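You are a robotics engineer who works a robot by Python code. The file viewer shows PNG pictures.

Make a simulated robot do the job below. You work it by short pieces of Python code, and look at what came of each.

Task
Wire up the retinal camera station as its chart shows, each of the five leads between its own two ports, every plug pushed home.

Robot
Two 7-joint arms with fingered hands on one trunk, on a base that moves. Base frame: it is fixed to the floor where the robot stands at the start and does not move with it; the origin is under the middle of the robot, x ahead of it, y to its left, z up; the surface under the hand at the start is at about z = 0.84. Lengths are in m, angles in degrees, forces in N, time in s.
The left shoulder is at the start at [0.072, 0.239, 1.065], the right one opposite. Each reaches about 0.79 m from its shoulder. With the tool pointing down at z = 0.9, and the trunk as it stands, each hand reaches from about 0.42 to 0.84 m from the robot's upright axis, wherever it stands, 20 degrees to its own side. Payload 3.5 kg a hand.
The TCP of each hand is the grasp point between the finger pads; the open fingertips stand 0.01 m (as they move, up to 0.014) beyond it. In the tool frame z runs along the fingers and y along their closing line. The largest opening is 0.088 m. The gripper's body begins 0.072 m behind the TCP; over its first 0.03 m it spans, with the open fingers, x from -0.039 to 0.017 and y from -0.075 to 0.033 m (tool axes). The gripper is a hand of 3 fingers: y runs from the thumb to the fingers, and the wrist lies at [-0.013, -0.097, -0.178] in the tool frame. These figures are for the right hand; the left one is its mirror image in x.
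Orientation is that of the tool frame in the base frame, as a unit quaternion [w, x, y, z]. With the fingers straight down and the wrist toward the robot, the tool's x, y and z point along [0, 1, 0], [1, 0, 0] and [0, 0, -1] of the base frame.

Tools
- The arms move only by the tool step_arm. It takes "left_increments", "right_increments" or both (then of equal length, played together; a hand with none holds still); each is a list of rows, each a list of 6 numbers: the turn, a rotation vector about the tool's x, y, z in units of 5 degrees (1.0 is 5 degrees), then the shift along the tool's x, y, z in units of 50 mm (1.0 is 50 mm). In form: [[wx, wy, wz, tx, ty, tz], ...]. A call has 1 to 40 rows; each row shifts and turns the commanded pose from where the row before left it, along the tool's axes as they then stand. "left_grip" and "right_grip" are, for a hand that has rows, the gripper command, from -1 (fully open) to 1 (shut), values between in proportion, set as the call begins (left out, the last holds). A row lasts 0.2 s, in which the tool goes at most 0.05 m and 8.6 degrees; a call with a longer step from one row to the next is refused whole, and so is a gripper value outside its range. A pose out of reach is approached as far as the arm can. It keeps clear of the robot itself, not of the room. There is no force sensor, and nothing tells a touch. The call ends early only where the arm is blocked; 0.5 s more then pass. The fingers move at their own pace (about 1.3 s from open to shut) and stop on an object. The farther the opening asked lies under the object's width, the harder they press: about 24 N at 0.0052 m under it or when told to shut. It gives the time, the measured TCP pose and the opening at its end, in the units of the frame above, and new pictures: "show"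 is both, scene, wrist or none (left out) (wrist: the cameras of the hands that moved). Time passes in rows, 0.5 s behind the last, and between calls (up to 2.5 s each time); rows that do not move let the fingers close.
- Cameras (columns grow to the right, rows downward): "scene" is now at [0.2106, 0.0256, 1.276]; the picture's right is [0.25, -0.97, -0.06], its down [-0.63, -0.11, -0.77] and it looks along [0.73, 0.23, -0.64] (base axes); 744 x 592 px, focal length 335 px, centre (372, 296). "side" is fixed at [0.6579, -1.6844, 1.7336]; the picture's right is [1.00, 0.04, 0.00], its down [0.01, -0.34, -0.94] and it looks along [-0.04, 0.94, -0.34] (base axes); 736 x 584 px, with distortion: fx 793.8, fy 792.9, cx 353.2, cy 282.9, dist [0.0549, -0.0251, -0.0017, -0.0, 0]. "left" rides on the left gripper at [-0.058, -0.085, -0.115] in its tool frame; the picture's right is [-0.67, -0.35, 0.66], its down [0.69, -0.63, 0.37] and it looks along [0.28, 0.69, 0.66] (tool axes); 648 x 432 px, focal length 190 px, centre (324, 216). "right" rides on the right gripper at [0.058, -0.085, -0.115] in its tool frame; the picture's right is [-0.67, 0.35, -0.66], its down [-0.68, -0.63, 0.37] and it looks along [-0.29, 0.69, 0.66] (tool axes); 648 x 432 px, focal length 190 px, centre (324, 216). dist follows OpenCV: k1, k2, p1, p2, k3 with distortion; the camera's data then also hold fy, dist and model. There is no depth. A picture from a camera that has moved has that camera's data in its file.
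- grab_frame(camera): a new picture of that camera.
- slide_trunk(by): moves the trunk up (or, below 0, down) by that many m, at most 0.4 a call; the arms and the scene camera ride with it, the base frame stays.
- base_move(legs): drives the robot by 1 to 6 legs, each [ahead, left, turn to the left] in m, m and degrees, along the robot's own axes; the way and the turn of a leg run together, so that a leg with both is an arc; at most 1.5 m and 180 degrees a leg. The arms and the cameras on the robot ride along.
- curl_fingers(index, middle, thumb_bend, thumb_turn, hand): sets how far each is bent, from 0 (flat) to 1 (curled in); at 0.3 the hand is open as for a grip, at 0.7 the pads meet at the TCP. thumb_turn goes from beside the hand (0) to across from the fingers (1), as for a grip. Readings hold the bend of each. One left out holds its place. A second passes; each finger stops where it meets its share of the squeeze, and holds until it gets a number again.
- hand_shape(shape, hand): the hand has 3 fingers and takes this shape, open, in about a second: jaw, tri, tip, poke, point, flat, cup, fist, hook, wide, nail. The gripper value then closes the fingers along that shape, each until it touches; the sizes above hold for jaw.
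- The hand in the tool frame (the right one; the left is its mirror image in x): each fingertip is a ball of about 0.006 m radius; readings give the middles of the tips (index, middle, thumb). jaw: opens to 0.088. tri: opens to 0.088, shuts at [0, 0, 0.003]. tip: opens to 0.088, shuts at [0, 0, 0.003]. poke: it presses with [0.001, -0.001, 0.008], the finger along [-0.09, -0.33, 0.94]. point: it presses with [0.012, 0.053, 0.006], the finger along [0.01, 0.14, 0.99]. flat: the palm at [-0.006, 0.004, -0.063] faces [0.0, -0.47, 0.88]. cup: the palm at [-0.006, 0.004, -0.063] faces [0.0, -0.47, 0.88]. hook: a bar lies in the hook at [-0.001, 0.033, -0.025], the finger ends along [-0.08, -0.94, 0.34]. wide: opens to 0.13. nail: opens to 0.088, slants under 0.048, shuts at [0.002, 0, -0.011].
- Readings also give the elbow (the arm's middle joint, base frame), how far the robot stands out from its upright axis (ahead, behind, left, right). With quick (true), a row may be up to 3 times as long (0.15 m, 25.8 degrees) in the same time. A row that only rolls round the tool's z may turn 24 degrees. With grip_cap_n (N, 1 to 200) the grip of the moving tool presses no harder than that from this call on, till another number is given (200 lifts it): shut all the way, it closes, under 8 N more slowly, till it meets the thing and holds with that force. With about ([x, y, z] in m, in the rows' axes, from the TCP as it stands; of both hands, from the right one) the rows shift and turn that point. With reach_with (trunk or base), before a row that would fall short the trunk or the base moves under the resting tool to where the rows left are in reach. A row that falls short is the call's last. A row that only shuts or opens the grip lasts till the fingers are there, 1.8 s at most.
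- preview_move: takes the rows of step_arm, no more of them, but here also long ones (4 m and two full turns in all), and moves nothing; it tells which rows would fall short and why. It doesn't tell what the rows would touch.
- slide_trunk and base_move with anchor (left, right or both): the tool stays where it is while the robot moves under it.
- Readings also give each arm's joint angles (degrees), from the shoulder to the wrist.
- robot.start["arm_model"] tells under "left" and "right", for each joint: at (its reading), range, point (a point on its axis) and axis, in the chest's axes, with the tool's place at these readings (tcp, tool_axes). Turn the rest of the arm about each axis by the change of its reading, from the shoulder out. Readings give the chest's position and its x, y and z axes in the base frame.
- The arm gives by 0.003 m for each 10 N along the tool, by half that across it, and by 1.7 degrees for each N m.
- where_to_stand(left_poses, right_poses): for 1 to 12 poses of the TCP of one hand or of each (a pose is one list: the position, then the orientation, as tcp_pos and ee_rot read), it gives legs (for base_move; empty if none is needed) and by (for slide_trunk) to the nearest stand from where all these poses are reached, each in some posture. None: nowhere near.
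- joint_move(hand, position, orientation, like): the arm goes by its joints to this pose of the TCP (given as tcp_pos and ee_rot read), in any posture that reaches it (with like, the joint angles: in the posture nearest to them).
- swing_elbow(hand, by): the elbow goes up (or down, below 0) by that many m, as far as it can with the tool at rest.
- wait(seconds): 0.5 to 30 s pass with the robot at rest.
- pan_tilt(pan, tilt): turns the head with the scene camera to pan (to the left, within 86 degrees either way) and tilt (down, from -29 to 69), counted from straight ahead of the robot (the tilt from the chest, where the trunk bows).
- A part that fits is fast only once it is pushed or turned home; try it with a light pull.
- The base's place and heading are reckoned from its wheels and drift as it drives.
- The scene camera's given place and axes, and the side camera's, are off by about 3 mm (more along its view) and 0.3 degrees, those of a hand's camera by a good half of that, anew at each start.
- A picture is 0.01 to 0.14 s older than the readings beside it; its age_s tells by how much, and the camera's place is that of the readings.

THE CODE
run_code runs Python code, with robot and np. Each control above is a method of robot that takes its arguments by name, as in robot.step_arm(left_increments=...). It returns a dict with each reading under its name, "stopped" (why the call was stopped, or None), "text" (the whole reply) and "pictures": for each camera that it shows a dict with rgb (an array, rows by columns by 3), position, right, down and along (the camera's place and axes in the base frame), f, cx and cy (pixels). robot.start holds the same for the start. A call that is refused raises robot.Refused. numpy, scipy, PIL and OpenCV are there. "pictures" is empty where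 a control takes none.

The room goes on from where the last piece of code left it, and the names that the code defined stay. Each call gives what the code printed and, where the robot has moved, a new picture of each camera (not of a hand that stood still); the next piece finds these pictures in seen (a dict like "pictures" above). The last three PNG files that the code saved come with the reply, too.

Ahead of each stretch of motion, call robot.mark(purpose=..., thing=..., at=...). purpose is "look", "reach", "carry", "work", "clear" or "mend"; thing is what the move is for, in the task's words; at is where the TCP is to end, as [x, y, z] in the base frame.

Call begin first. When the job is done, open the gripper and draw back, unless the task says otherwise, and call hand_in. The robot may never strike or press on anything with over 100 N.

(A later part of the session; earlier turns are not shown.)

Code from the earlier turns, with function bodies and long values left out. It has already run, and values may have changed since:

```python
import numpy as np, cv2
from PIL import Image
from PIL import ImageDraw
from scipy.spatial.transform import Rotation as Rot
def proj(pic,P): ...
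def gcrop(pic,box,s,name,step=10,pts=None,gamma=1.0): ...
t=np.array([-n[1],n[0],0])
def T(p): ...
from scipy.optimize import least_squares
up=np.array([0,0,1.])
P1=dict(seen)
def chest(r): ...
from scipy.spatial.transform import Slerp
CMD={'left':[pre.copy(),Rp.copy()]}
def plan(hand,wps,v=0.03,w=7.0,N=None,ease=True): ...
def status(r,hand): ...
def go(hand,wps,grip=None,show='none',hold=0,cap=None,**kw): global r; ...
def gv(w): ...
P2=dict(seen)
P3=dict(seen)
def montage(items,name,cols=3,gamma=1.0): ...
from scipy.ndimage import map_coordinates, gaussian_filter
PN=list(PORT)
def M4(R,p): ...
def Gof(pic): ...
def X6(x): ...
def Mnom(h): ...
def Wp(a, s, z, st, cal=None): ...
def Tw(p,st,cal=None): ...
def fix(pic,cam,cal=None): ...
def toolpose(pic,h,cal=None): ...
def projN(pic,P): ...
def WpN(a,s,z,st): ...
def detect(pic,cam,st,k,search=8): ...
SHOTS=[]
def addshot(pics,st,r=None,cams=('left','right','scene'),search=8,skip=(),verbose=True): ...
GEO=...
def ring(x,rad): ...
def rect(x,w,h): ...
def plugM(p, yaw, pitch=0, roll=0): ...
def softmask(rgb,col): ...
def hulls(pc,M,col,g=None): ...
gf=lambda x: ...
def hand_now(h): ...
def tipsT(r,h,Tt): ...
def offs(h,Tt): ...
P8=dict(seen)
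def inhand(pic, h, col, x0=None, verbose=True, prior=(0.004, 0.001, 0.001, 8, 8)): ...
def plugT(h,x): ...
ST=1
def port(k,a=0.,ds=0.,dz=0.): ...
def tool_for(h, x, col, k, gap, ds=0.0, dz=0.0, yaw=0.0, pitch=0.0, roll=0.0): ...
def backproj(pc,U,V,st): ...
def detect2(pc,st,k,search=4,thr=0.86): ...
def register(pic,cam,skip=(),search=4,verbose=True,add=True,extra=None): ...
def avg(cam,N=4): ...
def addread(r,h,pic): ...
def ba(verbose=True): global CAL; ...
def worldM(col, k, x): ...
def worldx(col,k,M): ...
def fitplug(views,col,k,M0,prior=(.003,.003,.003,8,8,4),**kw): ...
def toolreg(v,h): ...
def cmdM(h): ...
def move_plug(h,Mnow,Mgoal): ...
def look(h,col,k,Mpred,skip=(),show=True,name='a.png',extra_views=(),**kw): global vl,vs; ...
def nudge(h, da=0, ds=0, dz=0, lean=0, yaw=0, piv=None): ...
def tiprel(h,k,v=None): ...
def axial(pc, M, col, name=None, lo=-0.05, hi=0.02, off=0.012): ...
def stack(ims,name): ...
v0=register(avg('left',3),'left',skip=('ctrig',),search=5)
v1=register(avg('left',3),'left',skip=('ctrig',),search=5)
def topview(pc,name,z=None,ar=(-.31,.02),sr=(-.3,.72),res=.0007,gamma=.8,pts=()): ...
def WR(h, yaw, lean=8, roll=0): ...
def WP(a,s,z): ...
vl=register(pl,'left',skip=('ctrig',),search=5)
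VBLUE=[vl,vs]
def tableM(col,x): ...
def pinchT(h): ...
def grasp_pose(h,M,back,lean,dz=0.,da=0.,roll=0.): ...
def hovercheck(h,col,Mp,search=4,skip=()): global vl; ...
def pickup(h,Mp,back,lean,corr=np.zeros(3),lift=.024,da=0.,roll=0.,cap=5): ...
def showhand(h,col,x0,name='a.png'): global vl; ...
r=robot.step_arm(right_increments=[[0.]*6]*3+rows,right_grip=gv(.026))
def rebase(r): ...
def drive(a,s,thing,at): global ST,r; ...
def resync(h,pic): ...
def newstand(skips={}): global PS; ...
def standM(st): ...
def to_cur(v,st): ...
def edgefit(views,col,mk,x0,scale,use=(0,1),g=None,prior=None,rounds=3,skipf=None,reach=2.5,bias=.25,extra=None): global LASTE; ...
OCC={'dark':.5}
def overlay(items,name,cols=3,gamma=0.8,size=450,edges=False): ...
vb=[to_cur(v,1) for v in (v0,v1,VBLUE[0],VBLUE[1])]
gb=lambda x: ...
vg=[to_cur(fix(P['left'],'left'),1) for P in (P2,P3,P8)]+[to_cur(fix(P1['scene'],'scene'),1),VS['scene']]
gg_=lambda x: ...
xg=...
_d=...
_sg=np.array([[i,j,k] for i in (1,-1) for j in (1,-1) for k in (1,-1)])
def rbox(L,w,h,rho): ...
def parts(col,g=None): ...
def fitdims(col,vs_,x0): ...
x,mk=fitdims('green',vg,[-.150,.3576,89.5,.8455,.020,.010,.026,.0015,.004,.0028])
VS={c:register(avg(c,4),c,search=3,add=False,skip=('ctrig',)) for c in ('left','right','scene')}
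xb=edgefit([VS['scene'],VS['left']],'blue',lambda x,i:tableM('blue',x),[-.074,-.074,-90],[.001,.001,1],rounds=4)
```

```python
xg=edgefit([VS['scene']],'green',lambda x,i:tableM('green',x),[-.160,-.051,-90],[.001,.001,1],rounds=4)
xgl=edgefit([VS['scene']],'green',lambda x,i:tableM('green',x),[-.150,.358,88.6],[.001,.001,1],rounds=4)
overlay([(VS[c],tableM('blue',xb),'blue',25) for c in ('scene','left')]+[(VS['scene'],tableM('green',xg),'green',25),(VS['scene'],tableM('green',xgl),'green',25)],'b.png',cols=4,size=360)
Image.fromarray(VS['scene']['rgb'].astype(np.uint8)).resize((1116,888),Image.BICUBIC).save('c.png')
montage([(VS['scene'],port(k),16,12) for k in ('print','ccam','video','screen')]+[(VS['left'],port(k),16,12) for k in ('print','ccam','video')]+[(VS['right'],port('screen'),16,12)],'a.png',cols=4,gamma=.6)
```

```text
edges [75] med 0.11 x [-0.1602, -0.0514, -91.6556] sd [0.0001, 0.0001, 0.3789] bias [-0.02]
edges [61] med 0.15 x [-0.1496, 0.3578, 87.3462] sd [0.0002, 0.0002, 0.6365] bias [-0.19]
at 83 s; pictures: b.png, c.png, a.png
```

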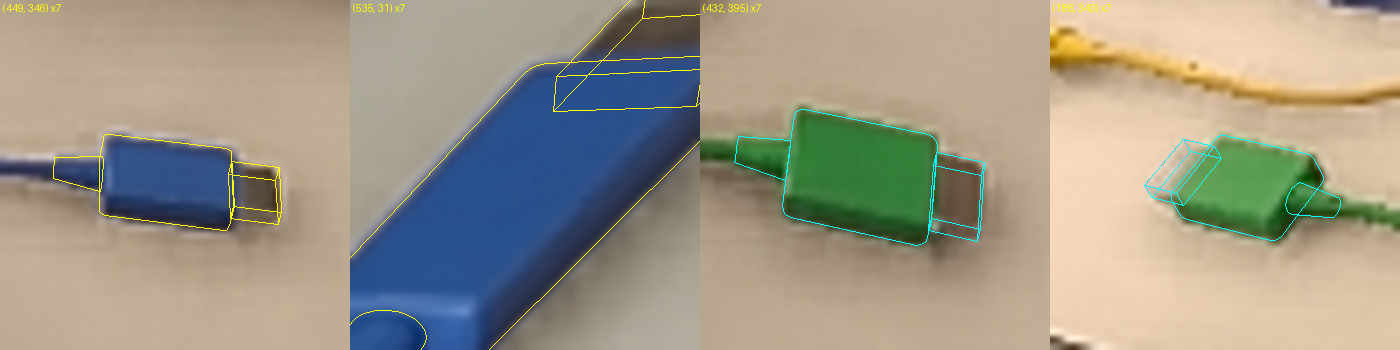

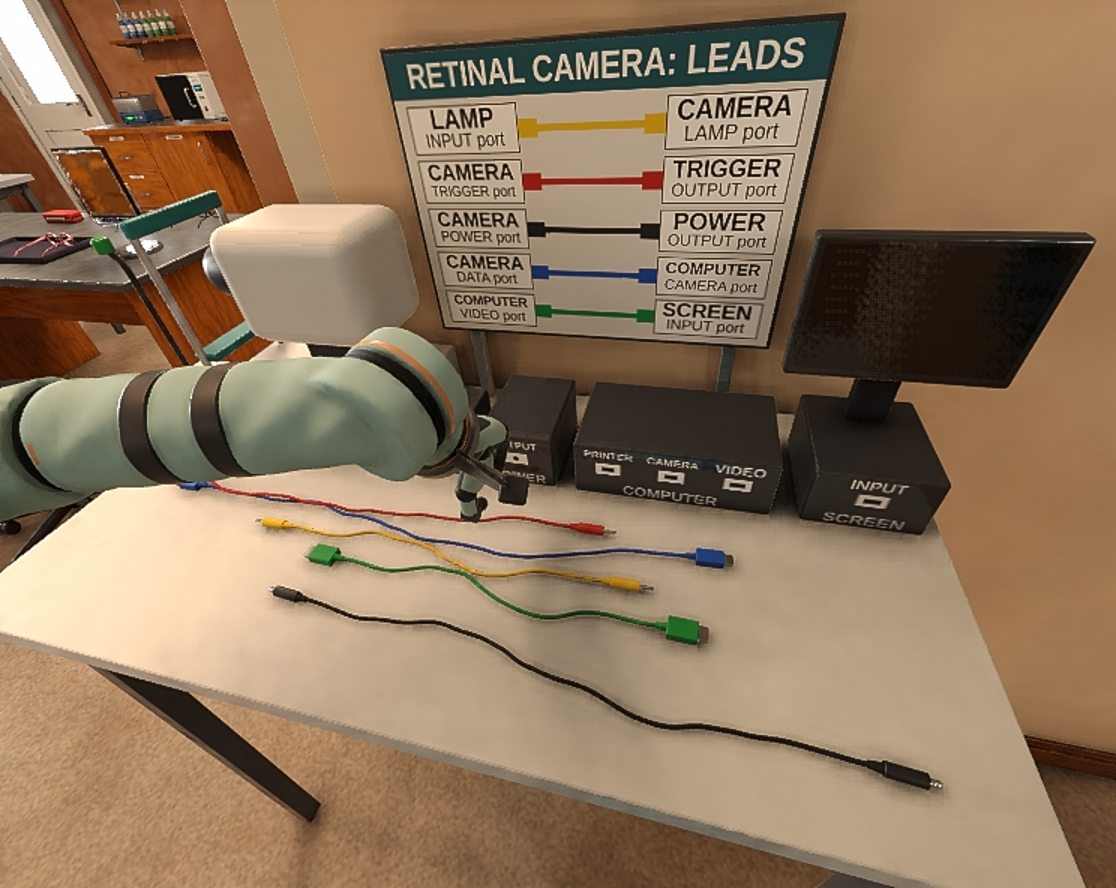

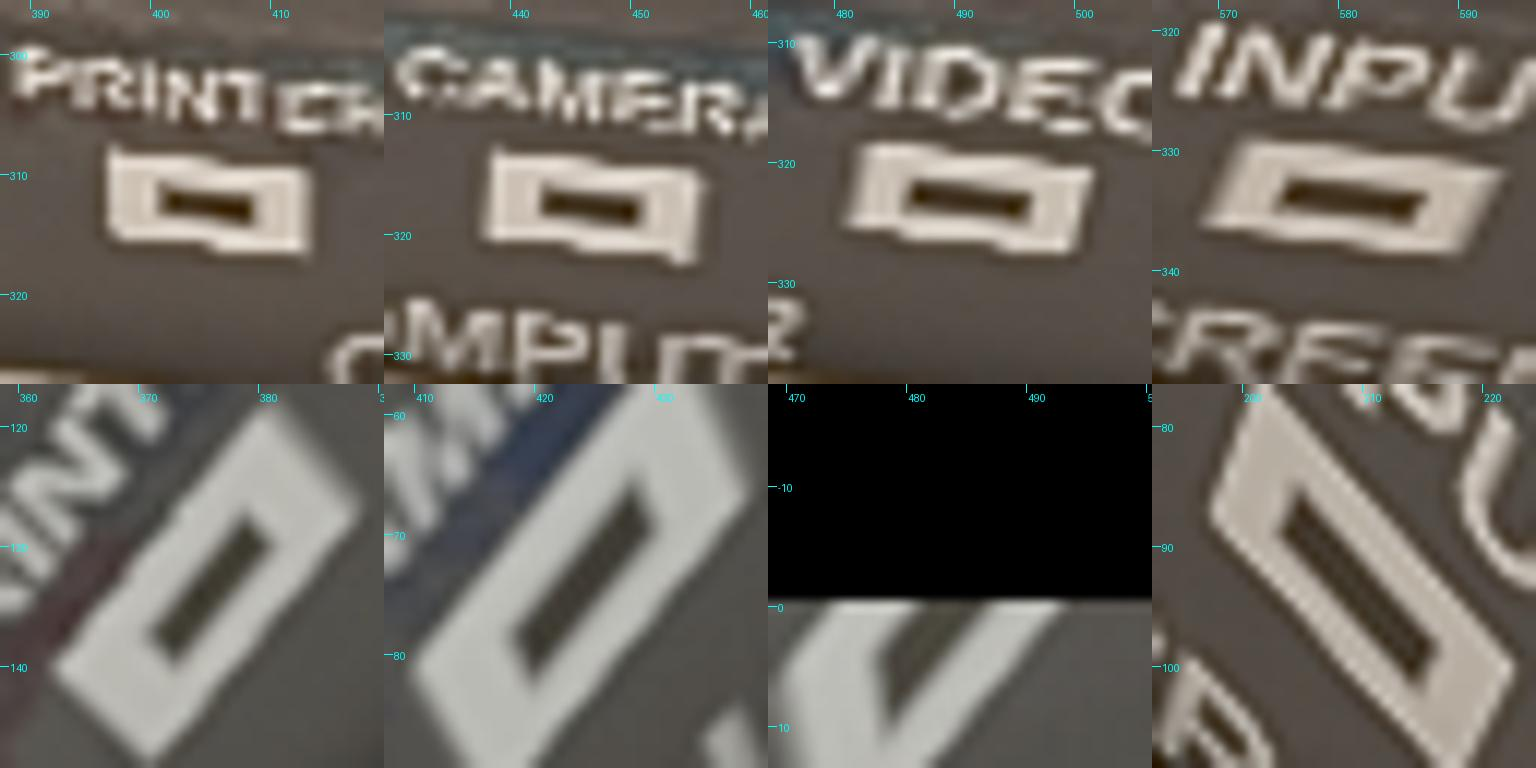

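```python
h='right'; Mp=tableM('blue',xb); BACK=.0195; LEAN=8
p,R=grasp_pose(h,Mp,BACK,LEAN)
print(np.round(T(p),4), pinchT(h))
robot.mark(purpose='reach',thing='blue lead, plug for the computer CAMERA port',at=[float(x) for x in p])
go(h,[(p+[0,0,.06]-.06*t,R),(p+[0,0,.018],R)],v=.04)
Tt=hovercheck(h,'blue',Mp,skip=('ctrig',))
```

```text
[-0.0777 -0.0571  0.8359] [ 0.002  -0.0005 -0.011 ]
right t 85.7 stop None tcp [-0.0801 -0.0556  0.8537] err mm [-2.4  1.5 -0.2] rot err [0.04 0.02 0.03] w 0.0265 
   q [82.7, 31.2, -60.0, 102.4, 80.1, -123.6, 114.7] elbow [-0.241 -0.324  0.989] 
   tips [[0.0008, 0.0187, -0.0109], [-0.0068, -0.004, -0.0399], [0.0014, -0.0186, -0.0121]] bend [0.7, 0.93, 0.5, 1.0]
right before {'print': [1.4, -1.5], 'ccam': [1.5, -0.8]} after [[-0.0, 0.1], [-0.0, -0.1]] dx [-1.1  0.4  0.9 -0.6 -0.7 -0.5]
tips in plug frame mm [[-21.1, 15.7, 19.2], [-21.9, -21.6, 20.3]] reg-cmd [-3.7  2.6 -0.2]
at 86 s; pictures: scene, right, side, a.png
```

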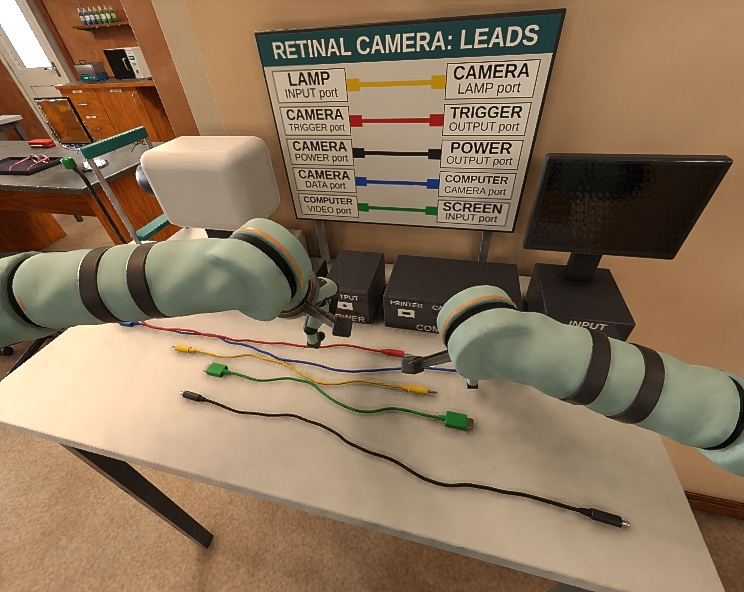

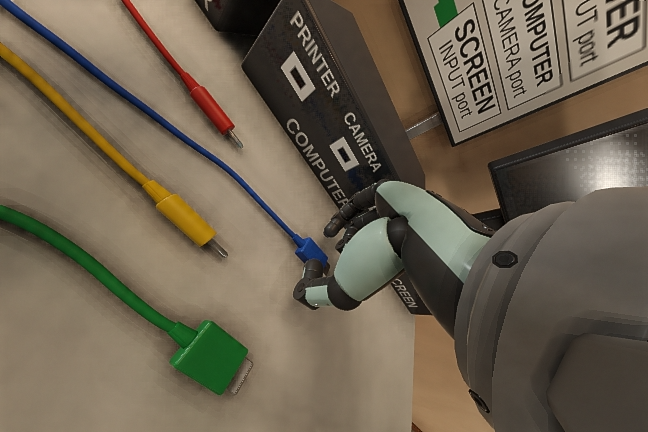

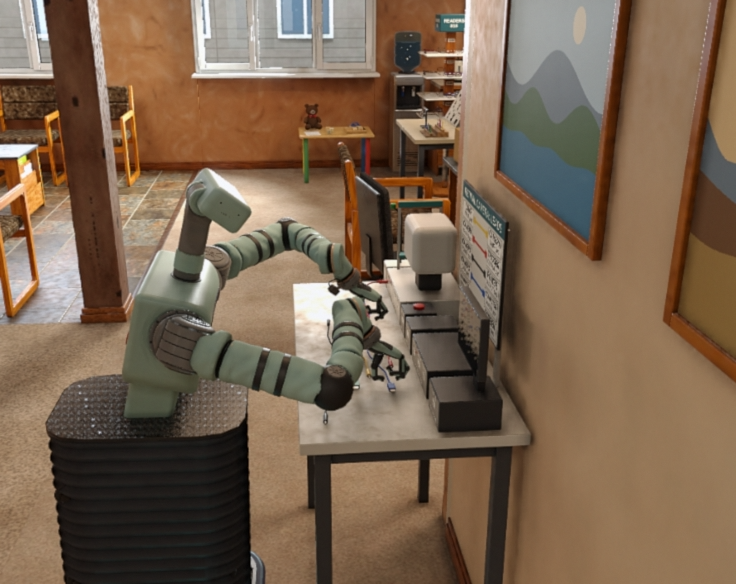

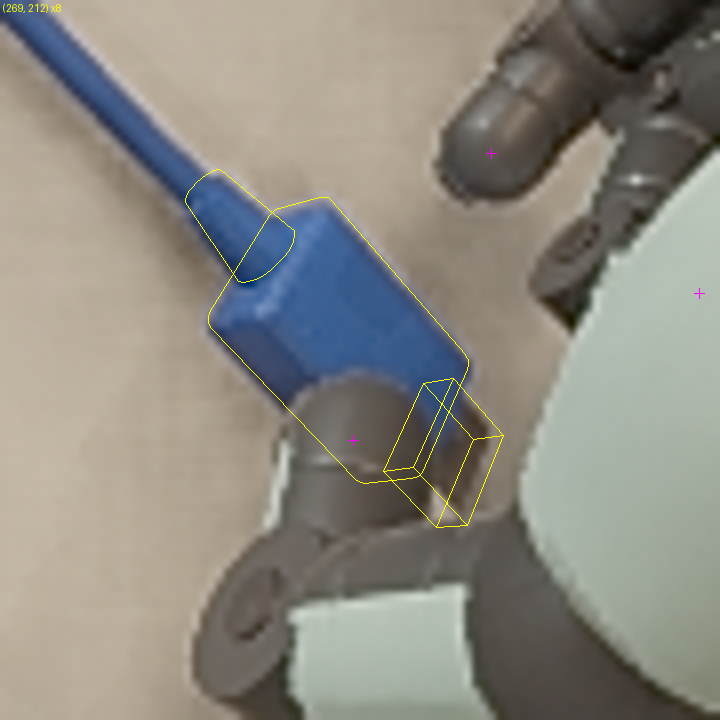

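```python
def adopt(h,Tt,w=1.0):
    CMD[h][0]=CMD[h][0]+w*(Tt[:3,3]-CMD[h][0])
adopt(h,Tt,.85)
pickup(h,Mp,BACK,LEAN,lift=.024)
xh=showhand(h,'blue',[BACK,0,-.009,0,LEAN,0])
```

```text
right t 86.8 stop None tcp [-0.0756 -0.0598  0.836 ] err mm [ 2.1 -2.7  0.1] rot err [0.05 0.03 0.12] w 0.0265 
   q [80.7, 31.1, -60.6, 101.1, 76.0, -120.2, 112.0] elbow [-0.243 -0.331  0.979] 
   tips [[0.0008, 0.0187, -0.0109], [-0.0068, -0.004, -0.0399], [0.0014, -0.0186, -0.0121]] bend [0.7, 0.93, 0.5, 1.0]
right t 88.1 stop None tcp [-0.0756 -0.0598  0.8361] err mm [ 2.1 -2.7  0.2] rot err [0.05 0.03 0.12] w 0.0141 
   q [80.7, 31.1, -60.6, 101.2, 76.0, -120.2, 112.0] elbow [-0.243 -0.331  0.979] 
   tips [[0.0034, 0.0126, -0.0109], [-0.0066, -0.0045, -0.0436], [0.0028, -0.0158, -0.0117]] bend [0.73, 0.96, 0.5, 1.0]
right t 89.2 stop None tcp [-0.0755 -0.0588  0.8597] err mm [ 2.2 -1.7 -0.2] rot err [0.05 0.03 0.12] w 0.0131 
   q [83.2, 31.8, -59.2, 101.9, 80.5, -123.2, 113.4] elbow [-0.243 -0.327  0.994] 
   tips [[0.0025, 0.0103, -0.0107], [-0.0068, -0.0031, -0.0471], [0.002, -0.0142, -0.0121]] bend [0.73, 0.99, 0.5, 1.0]
Traceback (most recent call last):
  File "code76", line 5, in <module>
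    xh=showhand(h,'blue',[BACK,0,-.009,0,LEAN,0])
  File "code62", line 9, in showhand
    p_=avg(h,3); x,Tt=inhand(p_,h,col,x0,prior=(.004,.001,.002,8,8,5)[:len(x0)])
                      ~~~~~~^^^^^^^^^^^^^^^^^^^^^^^^^^^^^^^^^^^^^^^^^^^^^^^^^^^^
  File "code33", line 6, in inhand
    x=edgefit([pc],col,lambda x,i:Tt@plugT(h,x),x0,[.001]*3+[1,1],prior=prior)
  File "code67", line 46, in edgefit
    s=least_squares(full,x,x_scale=scale); x=s.x
ValueError: Inconsistent shapes between `x_scale` and `x0`.
at 89 s; pictures: scene, right, side
```

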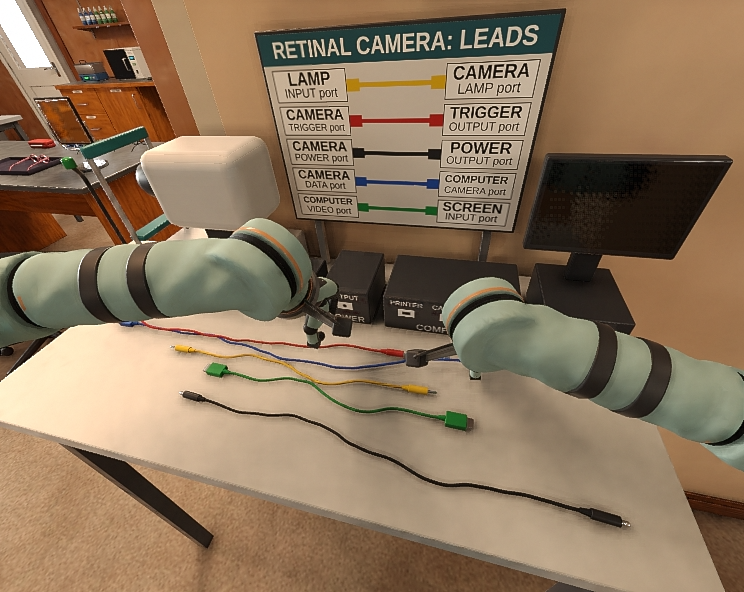

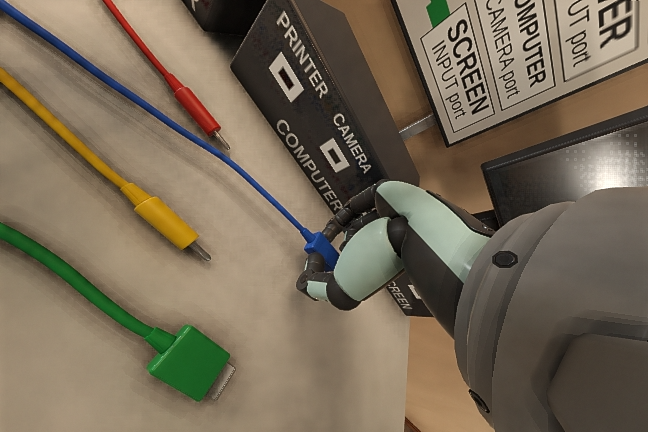

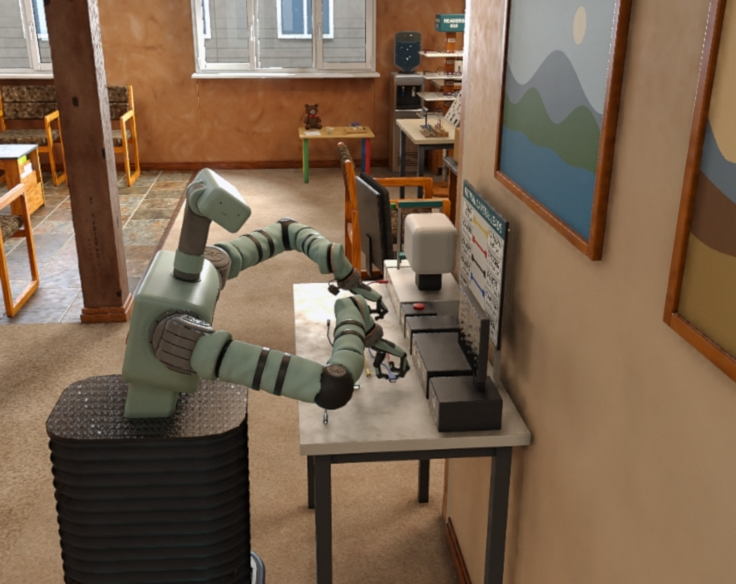

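```python
def inhand(pic,h,col,x0=None,verbose=True,prior=(.004,.001,.001,8,8),**kw):
    pc=fix(pic,h); Tt=toolpose(pic,h)
    x=edgefit([pc],col,lambda x,i:Tt@plugT(h,x),x0,([.001]*3+[1,1,1])[:len(x0)],prior=prior,**kw)
    return x,Tt
def showhand(h,col,x0,name='a.png',prior=(.004,.002,.002,8,8,8),**kw):
    global vl
    p_=avg(h,3); x,Tt=inhand(p_,h,col,x0,prior=prior[:len(x0)],**kw)
    overlay([(fix(p_,h),Tt@plugT(h,x),col,40,tipsT(r,h,Tt))],name,size=720,gamma=.6); return x
xh=showhand(h,'blue',[BACK,-.002,-.009,0,LEAN,0],rounds=4,reach=4)
pr=avg('right',3); pl=avg('left',3)
Mw=toolpose(pr,'right')@plugT('right',xh)
gcrop(pr,(285,205,365,285),10,'b.png',gamma=.6)
gcrop(pl,(520,20,648,130),7,'c.png',gamma=.6)
```

```text
edges [73] med 0.1 x [0.0174, -0.0014, -0.0099, -0.0427, -7.3316, 0.0943] sd [0.0005, 0.0007, 0.0009, 0.8397, 1.0858, 1.4291] bias [0.02]
at 89 s; pictures: a.png, b.png, c.png
```

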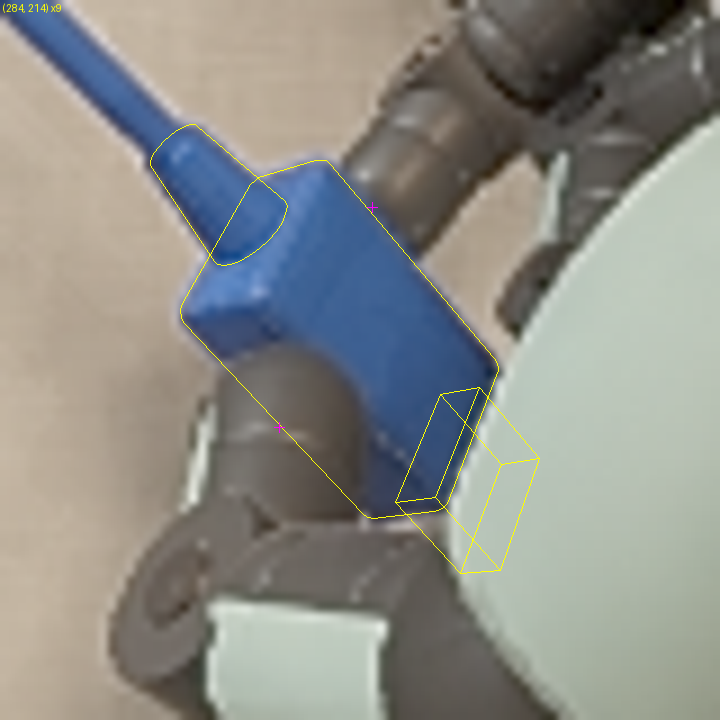

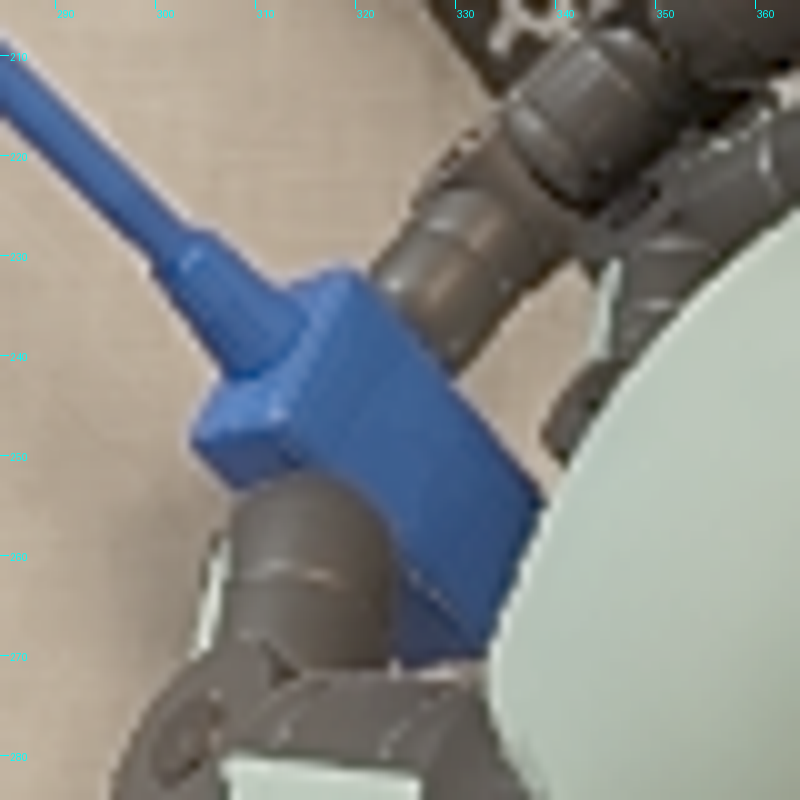

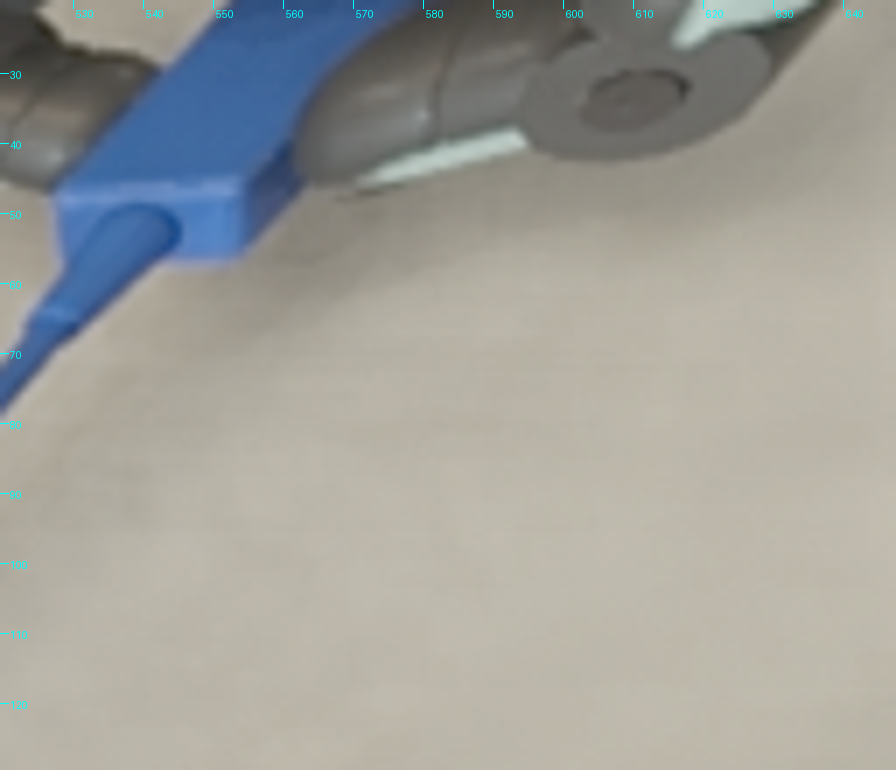

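```python
k='ccam'; col='blue'
pg,Rg=tool_for(h,xh,col,k,.020)
p0,R0=CMD[h]
Rm=Slerp([0,1],Rot.from_matrix([R0,Rg]))([.45,.9]).as_matrix()
print(np.round(T(pg),4))
ea=port('trig',1)-port('trig'); es=np.cross(up,ea)
w1=p0+.45*(pg-p0); w1=w1-ea*((w1-p0)@ea+.004); w1[2]=pg[2]
w2=pg-ea*.012-es*.003
robot.mark(purpose='carry',thing='blue lead, plug for the computer CAMERA port',at=[float(x) for x in pg])
go(h,[(w1,Rm[0]),(w2,Rm[1]),(pg,Rg)],w=7.5)
Mpred=cmdM(h)@plugT(h,xh)
M,xw=look(h,col,k,Mpred,skip=('ctrig',),extra_views=('left',),reach=3.5)
```

```text
[-0.0488 -0.0111  0.8718]
right t 92.3 stop None tcp [-0.0462 -0.0125  0.8721] err mm [ 2.5 -1.4  0.3] rot err [-0.17 -0.26 -0.01] w 0.0132 
   q [80.4, 28.9, -44.1, 77.4, 106.4, -86.7, -12.9] elbow [-0.244 -0.321  0.979] 
   tips [[0.0019, 0.0105, -0.0103], [-0.0068, -0.0031, -0.0471], [0.0032, -0.014, -0.012]] bend [0.73, 0.99, 0.5, 1.0]
right before {'cdata': [1.1, -0.1]} after [[-0.1, -0.0]] dx [-0.9 -0.   0.3 -0.2 -2.2 -0.7]
left before {'clamp': [0.1, -0.5], 'cpow': [0.1, -0.4], 'cdata': [-0.6, 0.4], 'pow': [-0.2, 0.1], 'print': [-0.4, 0.5]} after [[-0.1, 0.1], [-0.2, 0.2], [0.6, -0.6], [-0.0, 0.1], [-0.0, -0.1]] dx [ 0.4 -0.4 -0.6 -0.9 -0.4 -0.8]
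edges [80, 17, 39] med 0.17 x [-0.017, -0.001, 0.0014, -0.7412, 1.2703, -2.108] sd [0.0001, 0.0001, 0.0002, 0.2063, 0.279, 0.9307] bias [-0.05  0.28  0.36]
   tip mm [-17.   -1.    1.4] yaw,pitch,roll [-0.7  1.3 -2.1]
   in hand: front [-15.3  -1.6  -7.9] axis [-0.994 -0.017  0.11 ]
at 92 s; pictures: scene, right, side, a.png
```

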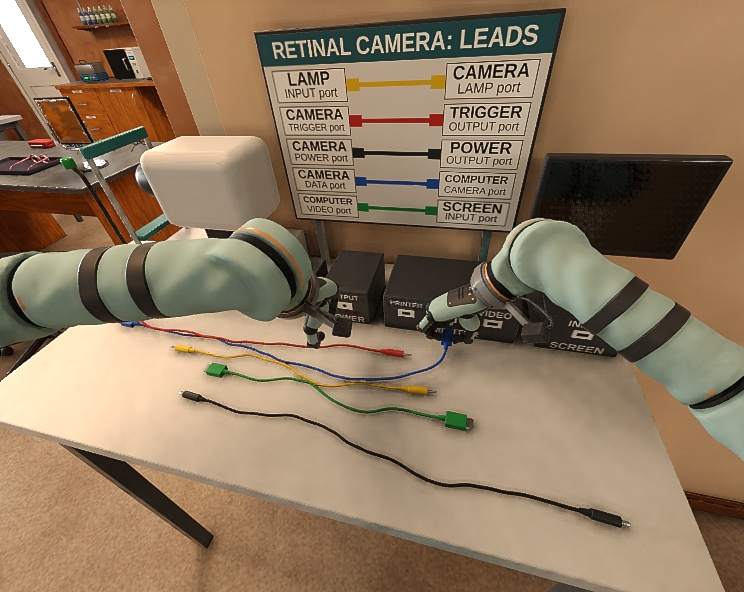

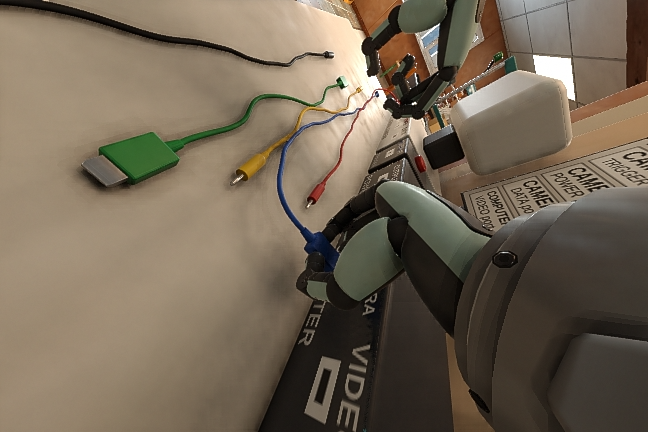

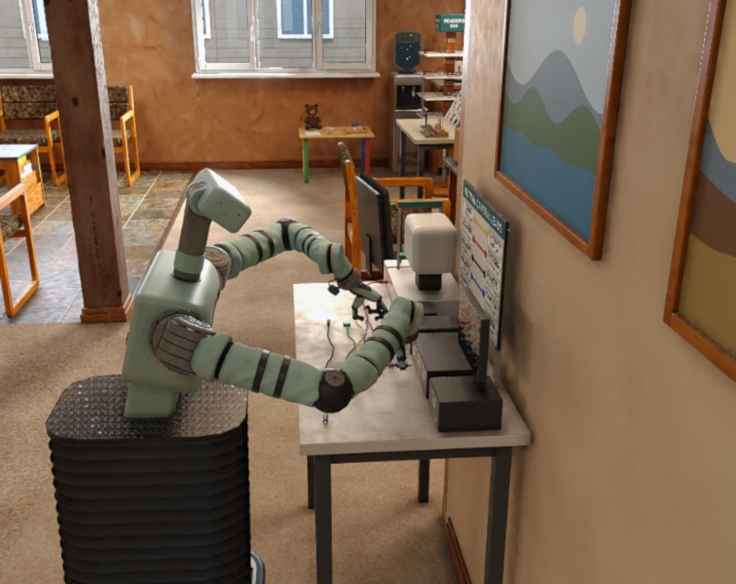

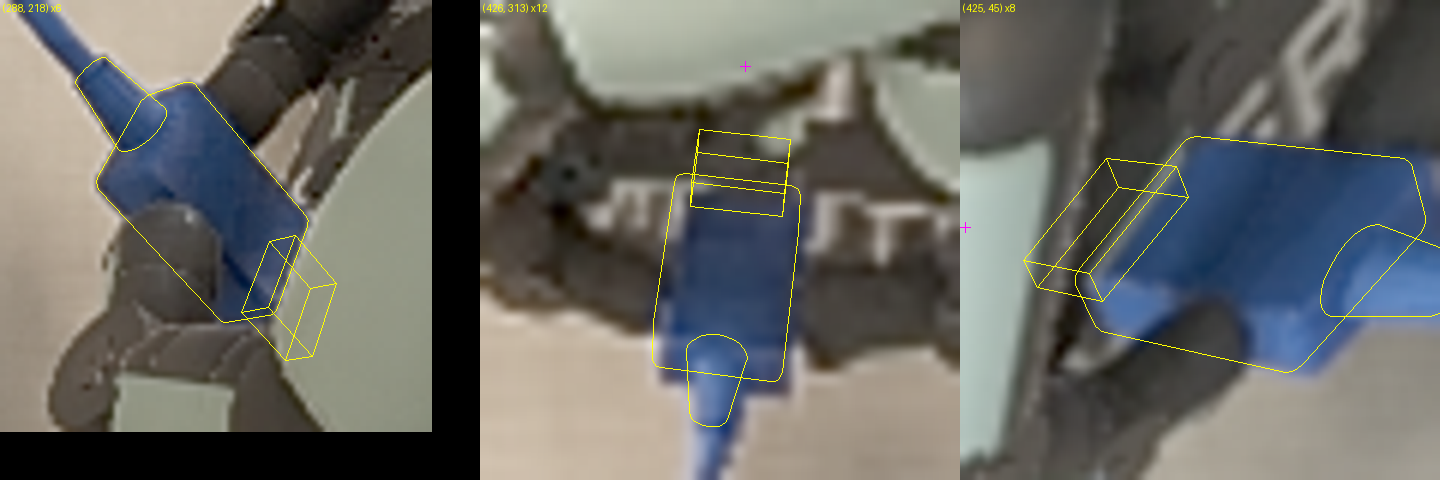

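```python
pr=avg('right',3); ps=avg('scene',4); pl=avg('left',3)
allp=set(PN)
vr=register(pr,'right',skip=allp-{'video'},search=9,add=False)
vs=register(ps,'scene',skip=('ccam','ctrig'),search=2,add=False)
vL=register(pl,'left',skip=('ccam','ctrig'),search=3,add=False)
M,xw=fitplug([vr,vs,vL],col,k,M,rounds=4)
overlay([(vr,M,col,36),(vs,M,col,20,[port(k)]),(vL,M,col,30,[port(k)])],'a.png',size=480,gamma=.55,edges=True)
montage([(vr,port('video'),40,6,[port('video')]),(vs,port('video'),20,12,[port('video')]),(vs,port('print'),20,12,[port('print')])],'b.png',gamma=.6)
```

```text
right before {'video': [6.2, -0.3]} after [[-0.1, 0.0]] dx [-3.5  0.1 -0.1 -0.1 -0.9  0.8]
scene before {'pow': [-0.4, -0.1], 'print': [-0.5, -0.1], 'video': [-0.5, -0.1], 'screen': [-0.7, 0.1]} after [[-0.0, 0.0], [0.0, -0.0], [-0.1, 0.0], [0.1, -0.1]] dx [ 0.2  0.  -0.3 -0.3  0.9 -0.7]
left before {'clamp': [0.1, -0.5], 'cpow': [0.1, -0.4], 'cdata': [-0.6, 0.4], 'pow': [-0.2, 0.1], 'print': [-0.4, 0.5]} after [[-0.1, 0.1], [-0.2, 0.2], [0.6, -0.6], [-0.0, 0.1], [-0.0, -0.1]] dx [ 0.4 -0.4 -0.6 -0.9 -0.4 -0.7]
edges [81, 24, 59] med 0.16 x [-0.0183, -0.0024, -0.0003, -1.3483, 1.2645, -0.8383] sd [0.0001, 0.0001, 0.0001, 0.1626, 0.2288, 0.8239] bias [-0.05 -0.08  0.1 ]
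   tip mm [-18.3  -2.4  -0.3] yaw,pitch,roll [-1.3  1.3 -0.8]
at 92 s; pictures: a.png, b.png
```

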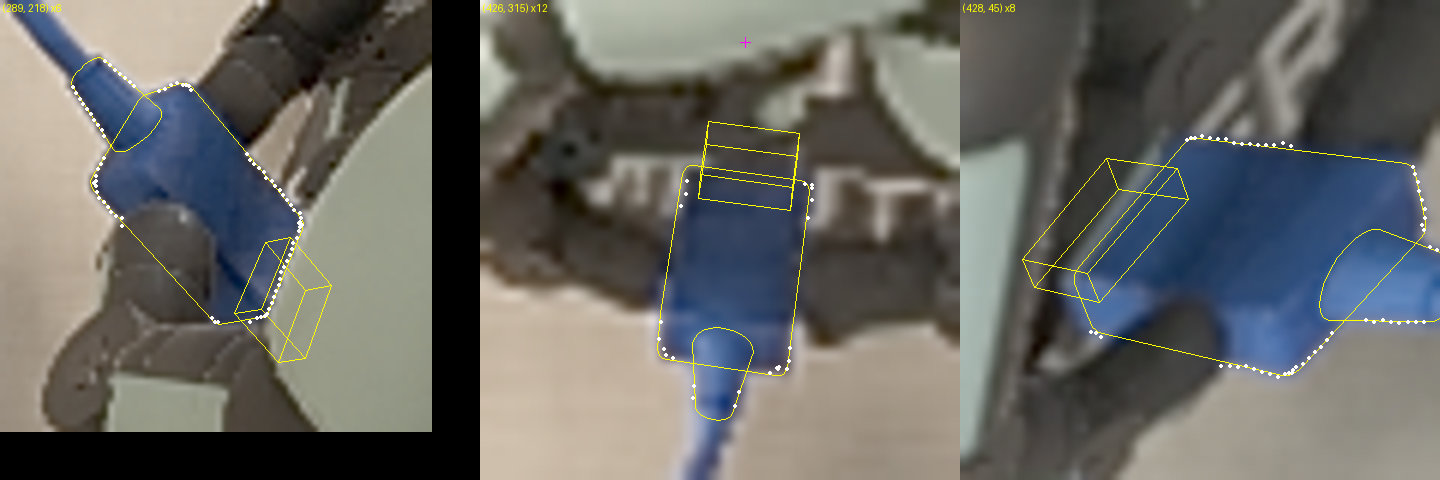

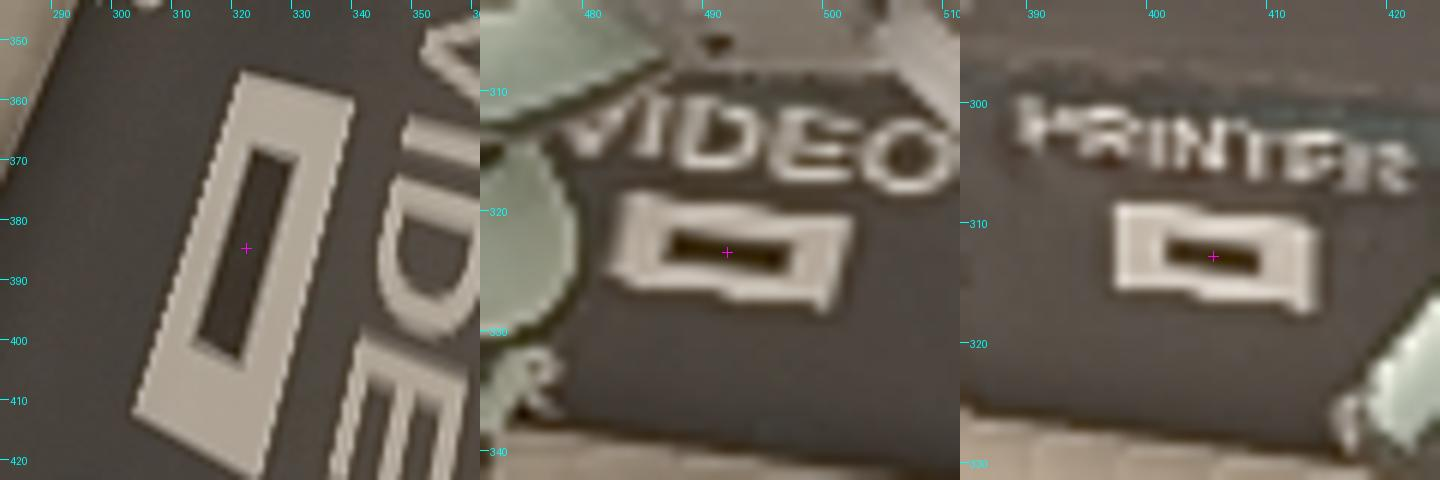

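```python
def register2(pic,cam,skip=(),mm=.005,far=.45,verbose=True,add=True):
    pc=fix(pic,cam); ex={}
    for k_ in PN:
        if k_ in skip: continue
        d_=np.linalg.norm(port(k_)-pc['position'])
        if cam!='scene' and d_>far: continue
        o=detect2(pc,ST,k_,int(np.clip(round(pc['f']*mm/d_*1.2),2,10)) if cam!='scene' else 2)
        if o is not None: ex[k_]=o[0]
    return register(pic,cam,skip=tuple(PN),verbose=verbose,add=add,extra=ex)
PLUGGED=['ctrig']
def look(h,col,k,Mpred,skip=(),show=True,name='a.png',extra_views=(),edges=False,**kw):
    global vl,vs,VV
    sk=(k,)+tuple(skip)+tuple(PLUGGED)
    pl=avg(h,3); ps=avg('scene',3); addread(r,h,pl)
    vl=register2(pl,h,skip=sk); vs=register2(ps,'scene',skip=sk,verbose=False)
    views=[vl,vs]+[register2(avg(c,3),c,skip=sk) for c in extra_views]; VV=views
    M,xw=fitplug(views,col,k,Mpred,rounds=4,**kw)
    Mh=np.linalg.inv(toolreg(vl,h))@M; print('   in hand: front',np.round(Mh[:3,3]*1e3,1),'axis',np.round(Mh[:3,0],3))
    if show: overlay([(vl,M,col,36),(vs,M,col,20,[port(k)])]+[(v,M,col,30,[port(k)]) for v in views[2:]],name,size=720 if not extra_views else 480,gamma=.55,edges=edges)
    return M,xw
# drop the poor registration of the right camera and keep the good one
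for i in range(len(SHOTS)-1,-1,-1):
    if SHOTS[i][1]=='right' and list(SHOTS[i][3])==['cdata']: SHOTS.pop(i); break
vr=register2(pr,'right',skip=('ccam','ctrig'))
ba()
vr=register2(pr,'right',skip=('ccam','ctrig'),add=False); vs=register2(ps,'scene',skip=('ccam','ctrig'),add=False); vL=register2(pl,'left',skip=('ccam','ctrig'),add=False)
M,xw=fitplug([vr,vs,vL],col,k,M,rounds=4)
Mg=worldM(col,k,[-.003,0,0,0,0,0])
pg,Rg=move_plug(h,M,Mg)
robot.mark(purpose='carry',thing='blue lead, plug for the computer CAMERA port',at=[float(x) for x in pg])
go(h,[(pg,Rg)],N=3)
M,xw=look(h,col,k,Mg,extra_views=('left',))
```

```text
right before {'video': [6.2, -0.3]} after [[-0.1, 0.0]] dx [-3.5  0.1 -0.1 -0.1 -0.9  0.8]
rms ports 0.56 tips [[-0.9, -0.1], [0.2, -0.7], [0.5, -0.9], [2.3, -0.0], [1.4, -0.3], [0.1, 0.1]] reads [1.2  1.32 1.02 0.64 0.86 0.68]
E left [ 2.4 -1.4  2.1 -0.5  0.4  1.8] +- [0.4 0.3 0.5 1.  0.6 0.8]
E right [ 1.   0.2 -0.4 -0.7 -1.7 -1.9] +- [0.6 0.5 0.6 1.7 1.8 1.1]
E scene [ 0.3  0.6  3.   0.4 -0.4 -0.5] +- [0.7 1.9 0.7 3.1 1.1 1.1]
dM {'left': [-0.2, -0.0, 0.1, -0.5, -0.2, -0.2], 'right': [0.1, -0.6, -0.3, 0.3, 0.4, -0.7]} z 0.8816 0.0005
{'lamp': 0.6685, 'ctrig': 0.5845, 'clamp': 0.5105, 'cpow': 0.4364, 'cdata': 0.3624, 'trig': 0.2683, 'pow': 0.1681, 'print': 0.0579, 'ccam': -0.0122, 'video': -0.0823, 'screen': -0.2124} {0: [-0.0028, 0.0, 0.0021], 1: [-0.005, -0.0033, 0.0023], 2: [-0.0054, 0.0003, 0.004]}
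right before {'video': [3.6, 0.2]} after [[-0.0, -0.0]] dx [-2.  -0.1  0.   0.1 -0.7  0.6]
scene before {'pow': [-0.1, 0.1], 'print': [-0.2, 0.1], 'video': [-0.2, 0.1], 'screen': [-0.4, 0.1]} after [[-0.0, 0.0], [0.0, -0.0], [-0.1, 0.0], [0.1, -0.0]] dx [ 0.1 -0.1 -0.3  0.1  0.5 -0.3]
left before {'cpow': [0.2, -0.2], 'cdata': [-0.5, 0.5], 'pow': [0.1, 0.1], 'print': [0.1, 0.3]} after [[-0.2, 0.3], [0.5, -0.4], [-0.1, 0.1], [-0.0, -0.1]] dx [ 0.  -0.3  0.  -0.  -0.  -0.6]
edges [82, 24, 59] med 0.15 x [-0.0182, -0.0022, -0.0002, -1.2938, 1.3316, -0.6576] sd [0.0001, 0.0001, 0.0001, 0.1636, 0.2283, 0.8493] bias [-0.03 -0.07  0.1 ]
   tip mm [-18.2  -2.2  -0.2] yaw,pitch,roll [-1.3  1.3 -0.7]
right t 93.2 stop None tcp [-0.0308 -0.0115  0.8743] err mm [ 3.1 -2.1  1.6] rot err [ 0.05 -0.12  0.21] w 0.0128 
   q [82.3, 26.6, -43.2, 70.0, 109.3, -88.1, -17.6] elbow [-0.239 -0.309  0.987] 
   tips [[0.0019, 0.0105, -0.0103], [-0.0068, -0.0031, -0.0471], [0.0015, -0.0138, -0.0119]] bend [0.73, 0.99, 0.5, 1.0]
right before {'pow': [0.4, 0.1], 'video': [0.3, 2.6]} after [[-0.0, 0.0], [-0.0, -0.0]] dx [-0.2 -0.5  1.1  0.2 -0.2  0.3]
left before {'cpow': [0.2, -0.2], 'cdata': [-0.6, 0.5], 'pow': [-0.0, 0.1], 'print': [-0.1, 0.3]} after [[-0.3, 0.3], [0.5, -0.4], [-0.1, 0.1], [-0.0, -0.1]] dx [ 0.1 -0.3 -0.1 -0.1  0.  -0.5]
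edges [83, 26, 42] med 0.17 x [-0.0019, 0.0003, 0.0012, 1.1016, 3.9985, 3.1925] sd [0.0001, 0.0002, 0.0002, 0.2617, 0.3382, 1.0469] bias [ 0.02 -0.09  0.26]
   tip mm [-1.9  0.3  1.2] yaw,pitch,roll [1.1 4.  3.2]
   in hand: front [-15.5  -2.   -7.9] axis [-0.999  0.001  0.039]
at 94 s; pictures: scene, right, side, a.png
```

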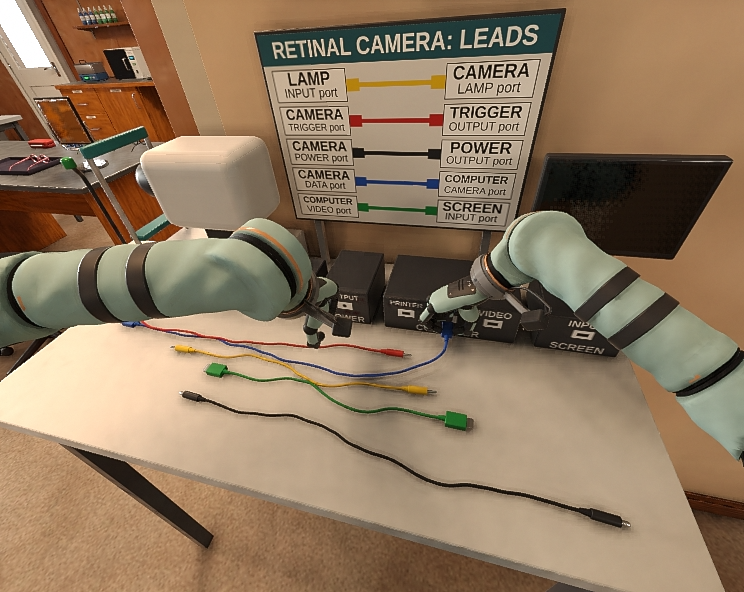

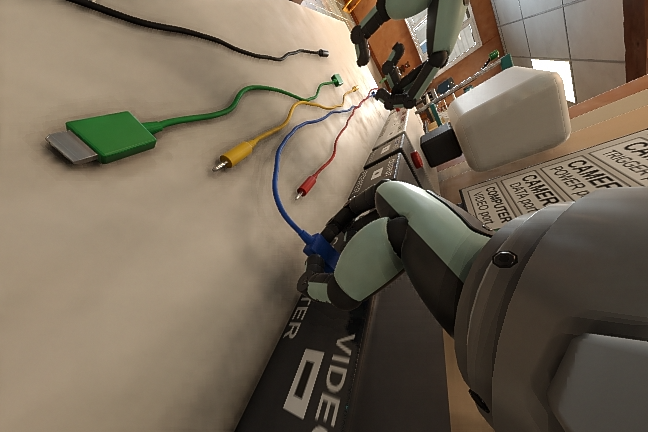

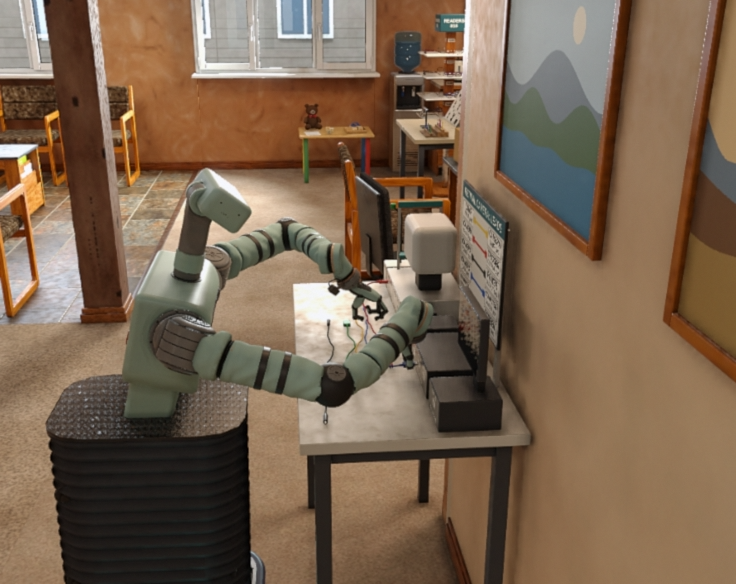

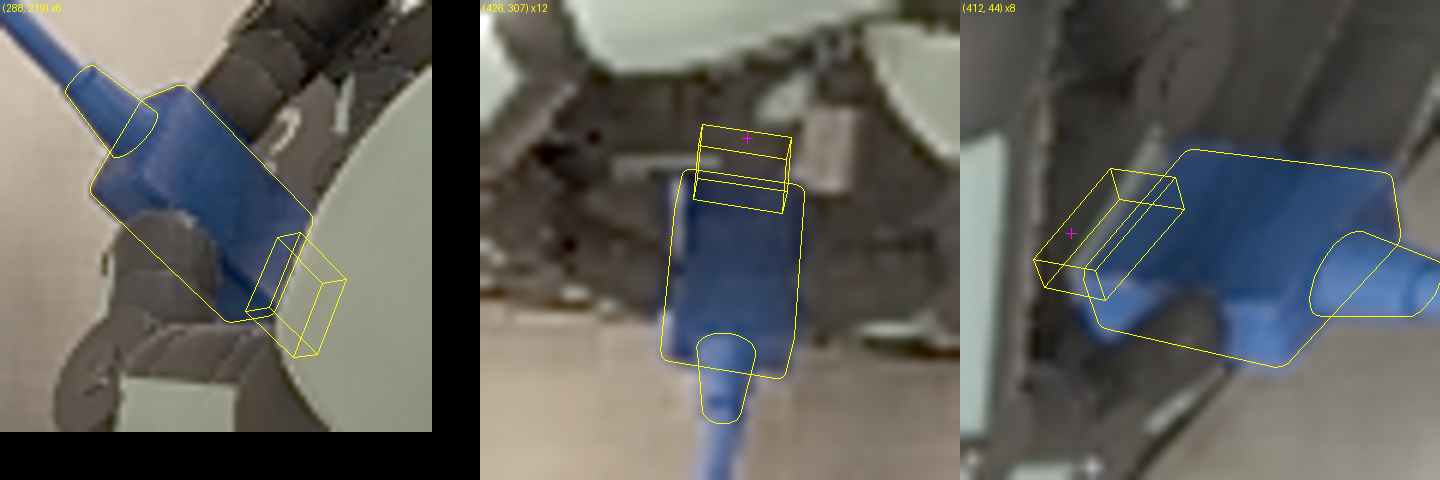

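```python
sk=('ccam','ctrig')
VV=[register2(avg(c,8),c,skip=sk,add=False) for c in ('right','scene','left')]
OCC['dark']=.1
M2,xw2=fitplug(VV,col,k,Mg,rounds=5,reach=2)
OCC['dark']=.4
overlay([(VV[0],M2,col,30),(VV[1],M2,col,18,[port(k)]),(VV[2],M2,col,30,[port(k)])],'a.png',size=540,gamma=.55,edges=True)
def chroma(v,col):
    o=dict(v); a=v['rgb'].astype(float); ch={'red':[1,-1,0],'blue':[-1,0,1],'green':[-1,1,0],'yellow':[.5,.5,-1]}[col]
    f=(a@np.array(ch,float))/(a.mean(2)+15); o['rgb']=np.repeat(((f+.3)*160).clip(0,255)[...,None],3,2); return o
overlay([(chroma(VV[0],col),M2,col,30),(chroma(VV[1],col),M2,col,18,[port(k)]),(chroma(VV[2],col),M2,col,30,[port(k)])],'b.png',size=540,gamma=1)
cen=M2[:3,3]-.012*M2[:3,0]
montage([(VV[0],cen,30,9),(VV[1],cen,18,15),(VV[2],cen,30,9)],'c.png',gamma=.5)
```

```text
right before {'pow': [0.3, 0.2], 'video': [0.4, 2.5]} after [[0.0, 0.0], [-0.0, -0.0]] dx [-0.3 -0.5  0.9  0.2  0.1  0.6]
scene before {'pow': [-0.2, 0.1], 'print': [-0.2, 0.1], 'video': [-0.4, 0.1], 'screen': [-0.3, 0.1]} after [[-0.0, 0.0], [-0.0, -0.0], [0.1, -0.0], [-0.0, 0.0]] dx [ 0.2 -0.1 -0.1  0.2  0.4 -0.1]
left before {'cpow': [0.2, -0.2], 'cdata': [-0.6, 0.5], 'pow': [-0.0, 0.1], 'print': [-0.1, 0.3]} after [[-0.3, 0.3], [0.5, -0.4], [-0.1, 0.1], [-0.0, -0.1]] dx [ 0.1 -0.3 -0.1 -0.1  0.  -0.5]
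edges [102, 56, 58] med 0.17 x [-0.0019, 0.0002, 0.0016, 0.9986, 4.4649, 3.2171] sd [0.0001, 0.0001, 0.0001, 0.1679, 0.2396, 0.9683] bias [ 0.03 -0.07  0.31]
   tip mm [-1.9  0.2  1.6] yaw,pitch,roll [1.  4.5 3.2]
at 94 s; pictures: a.png, b.png, c.png
```

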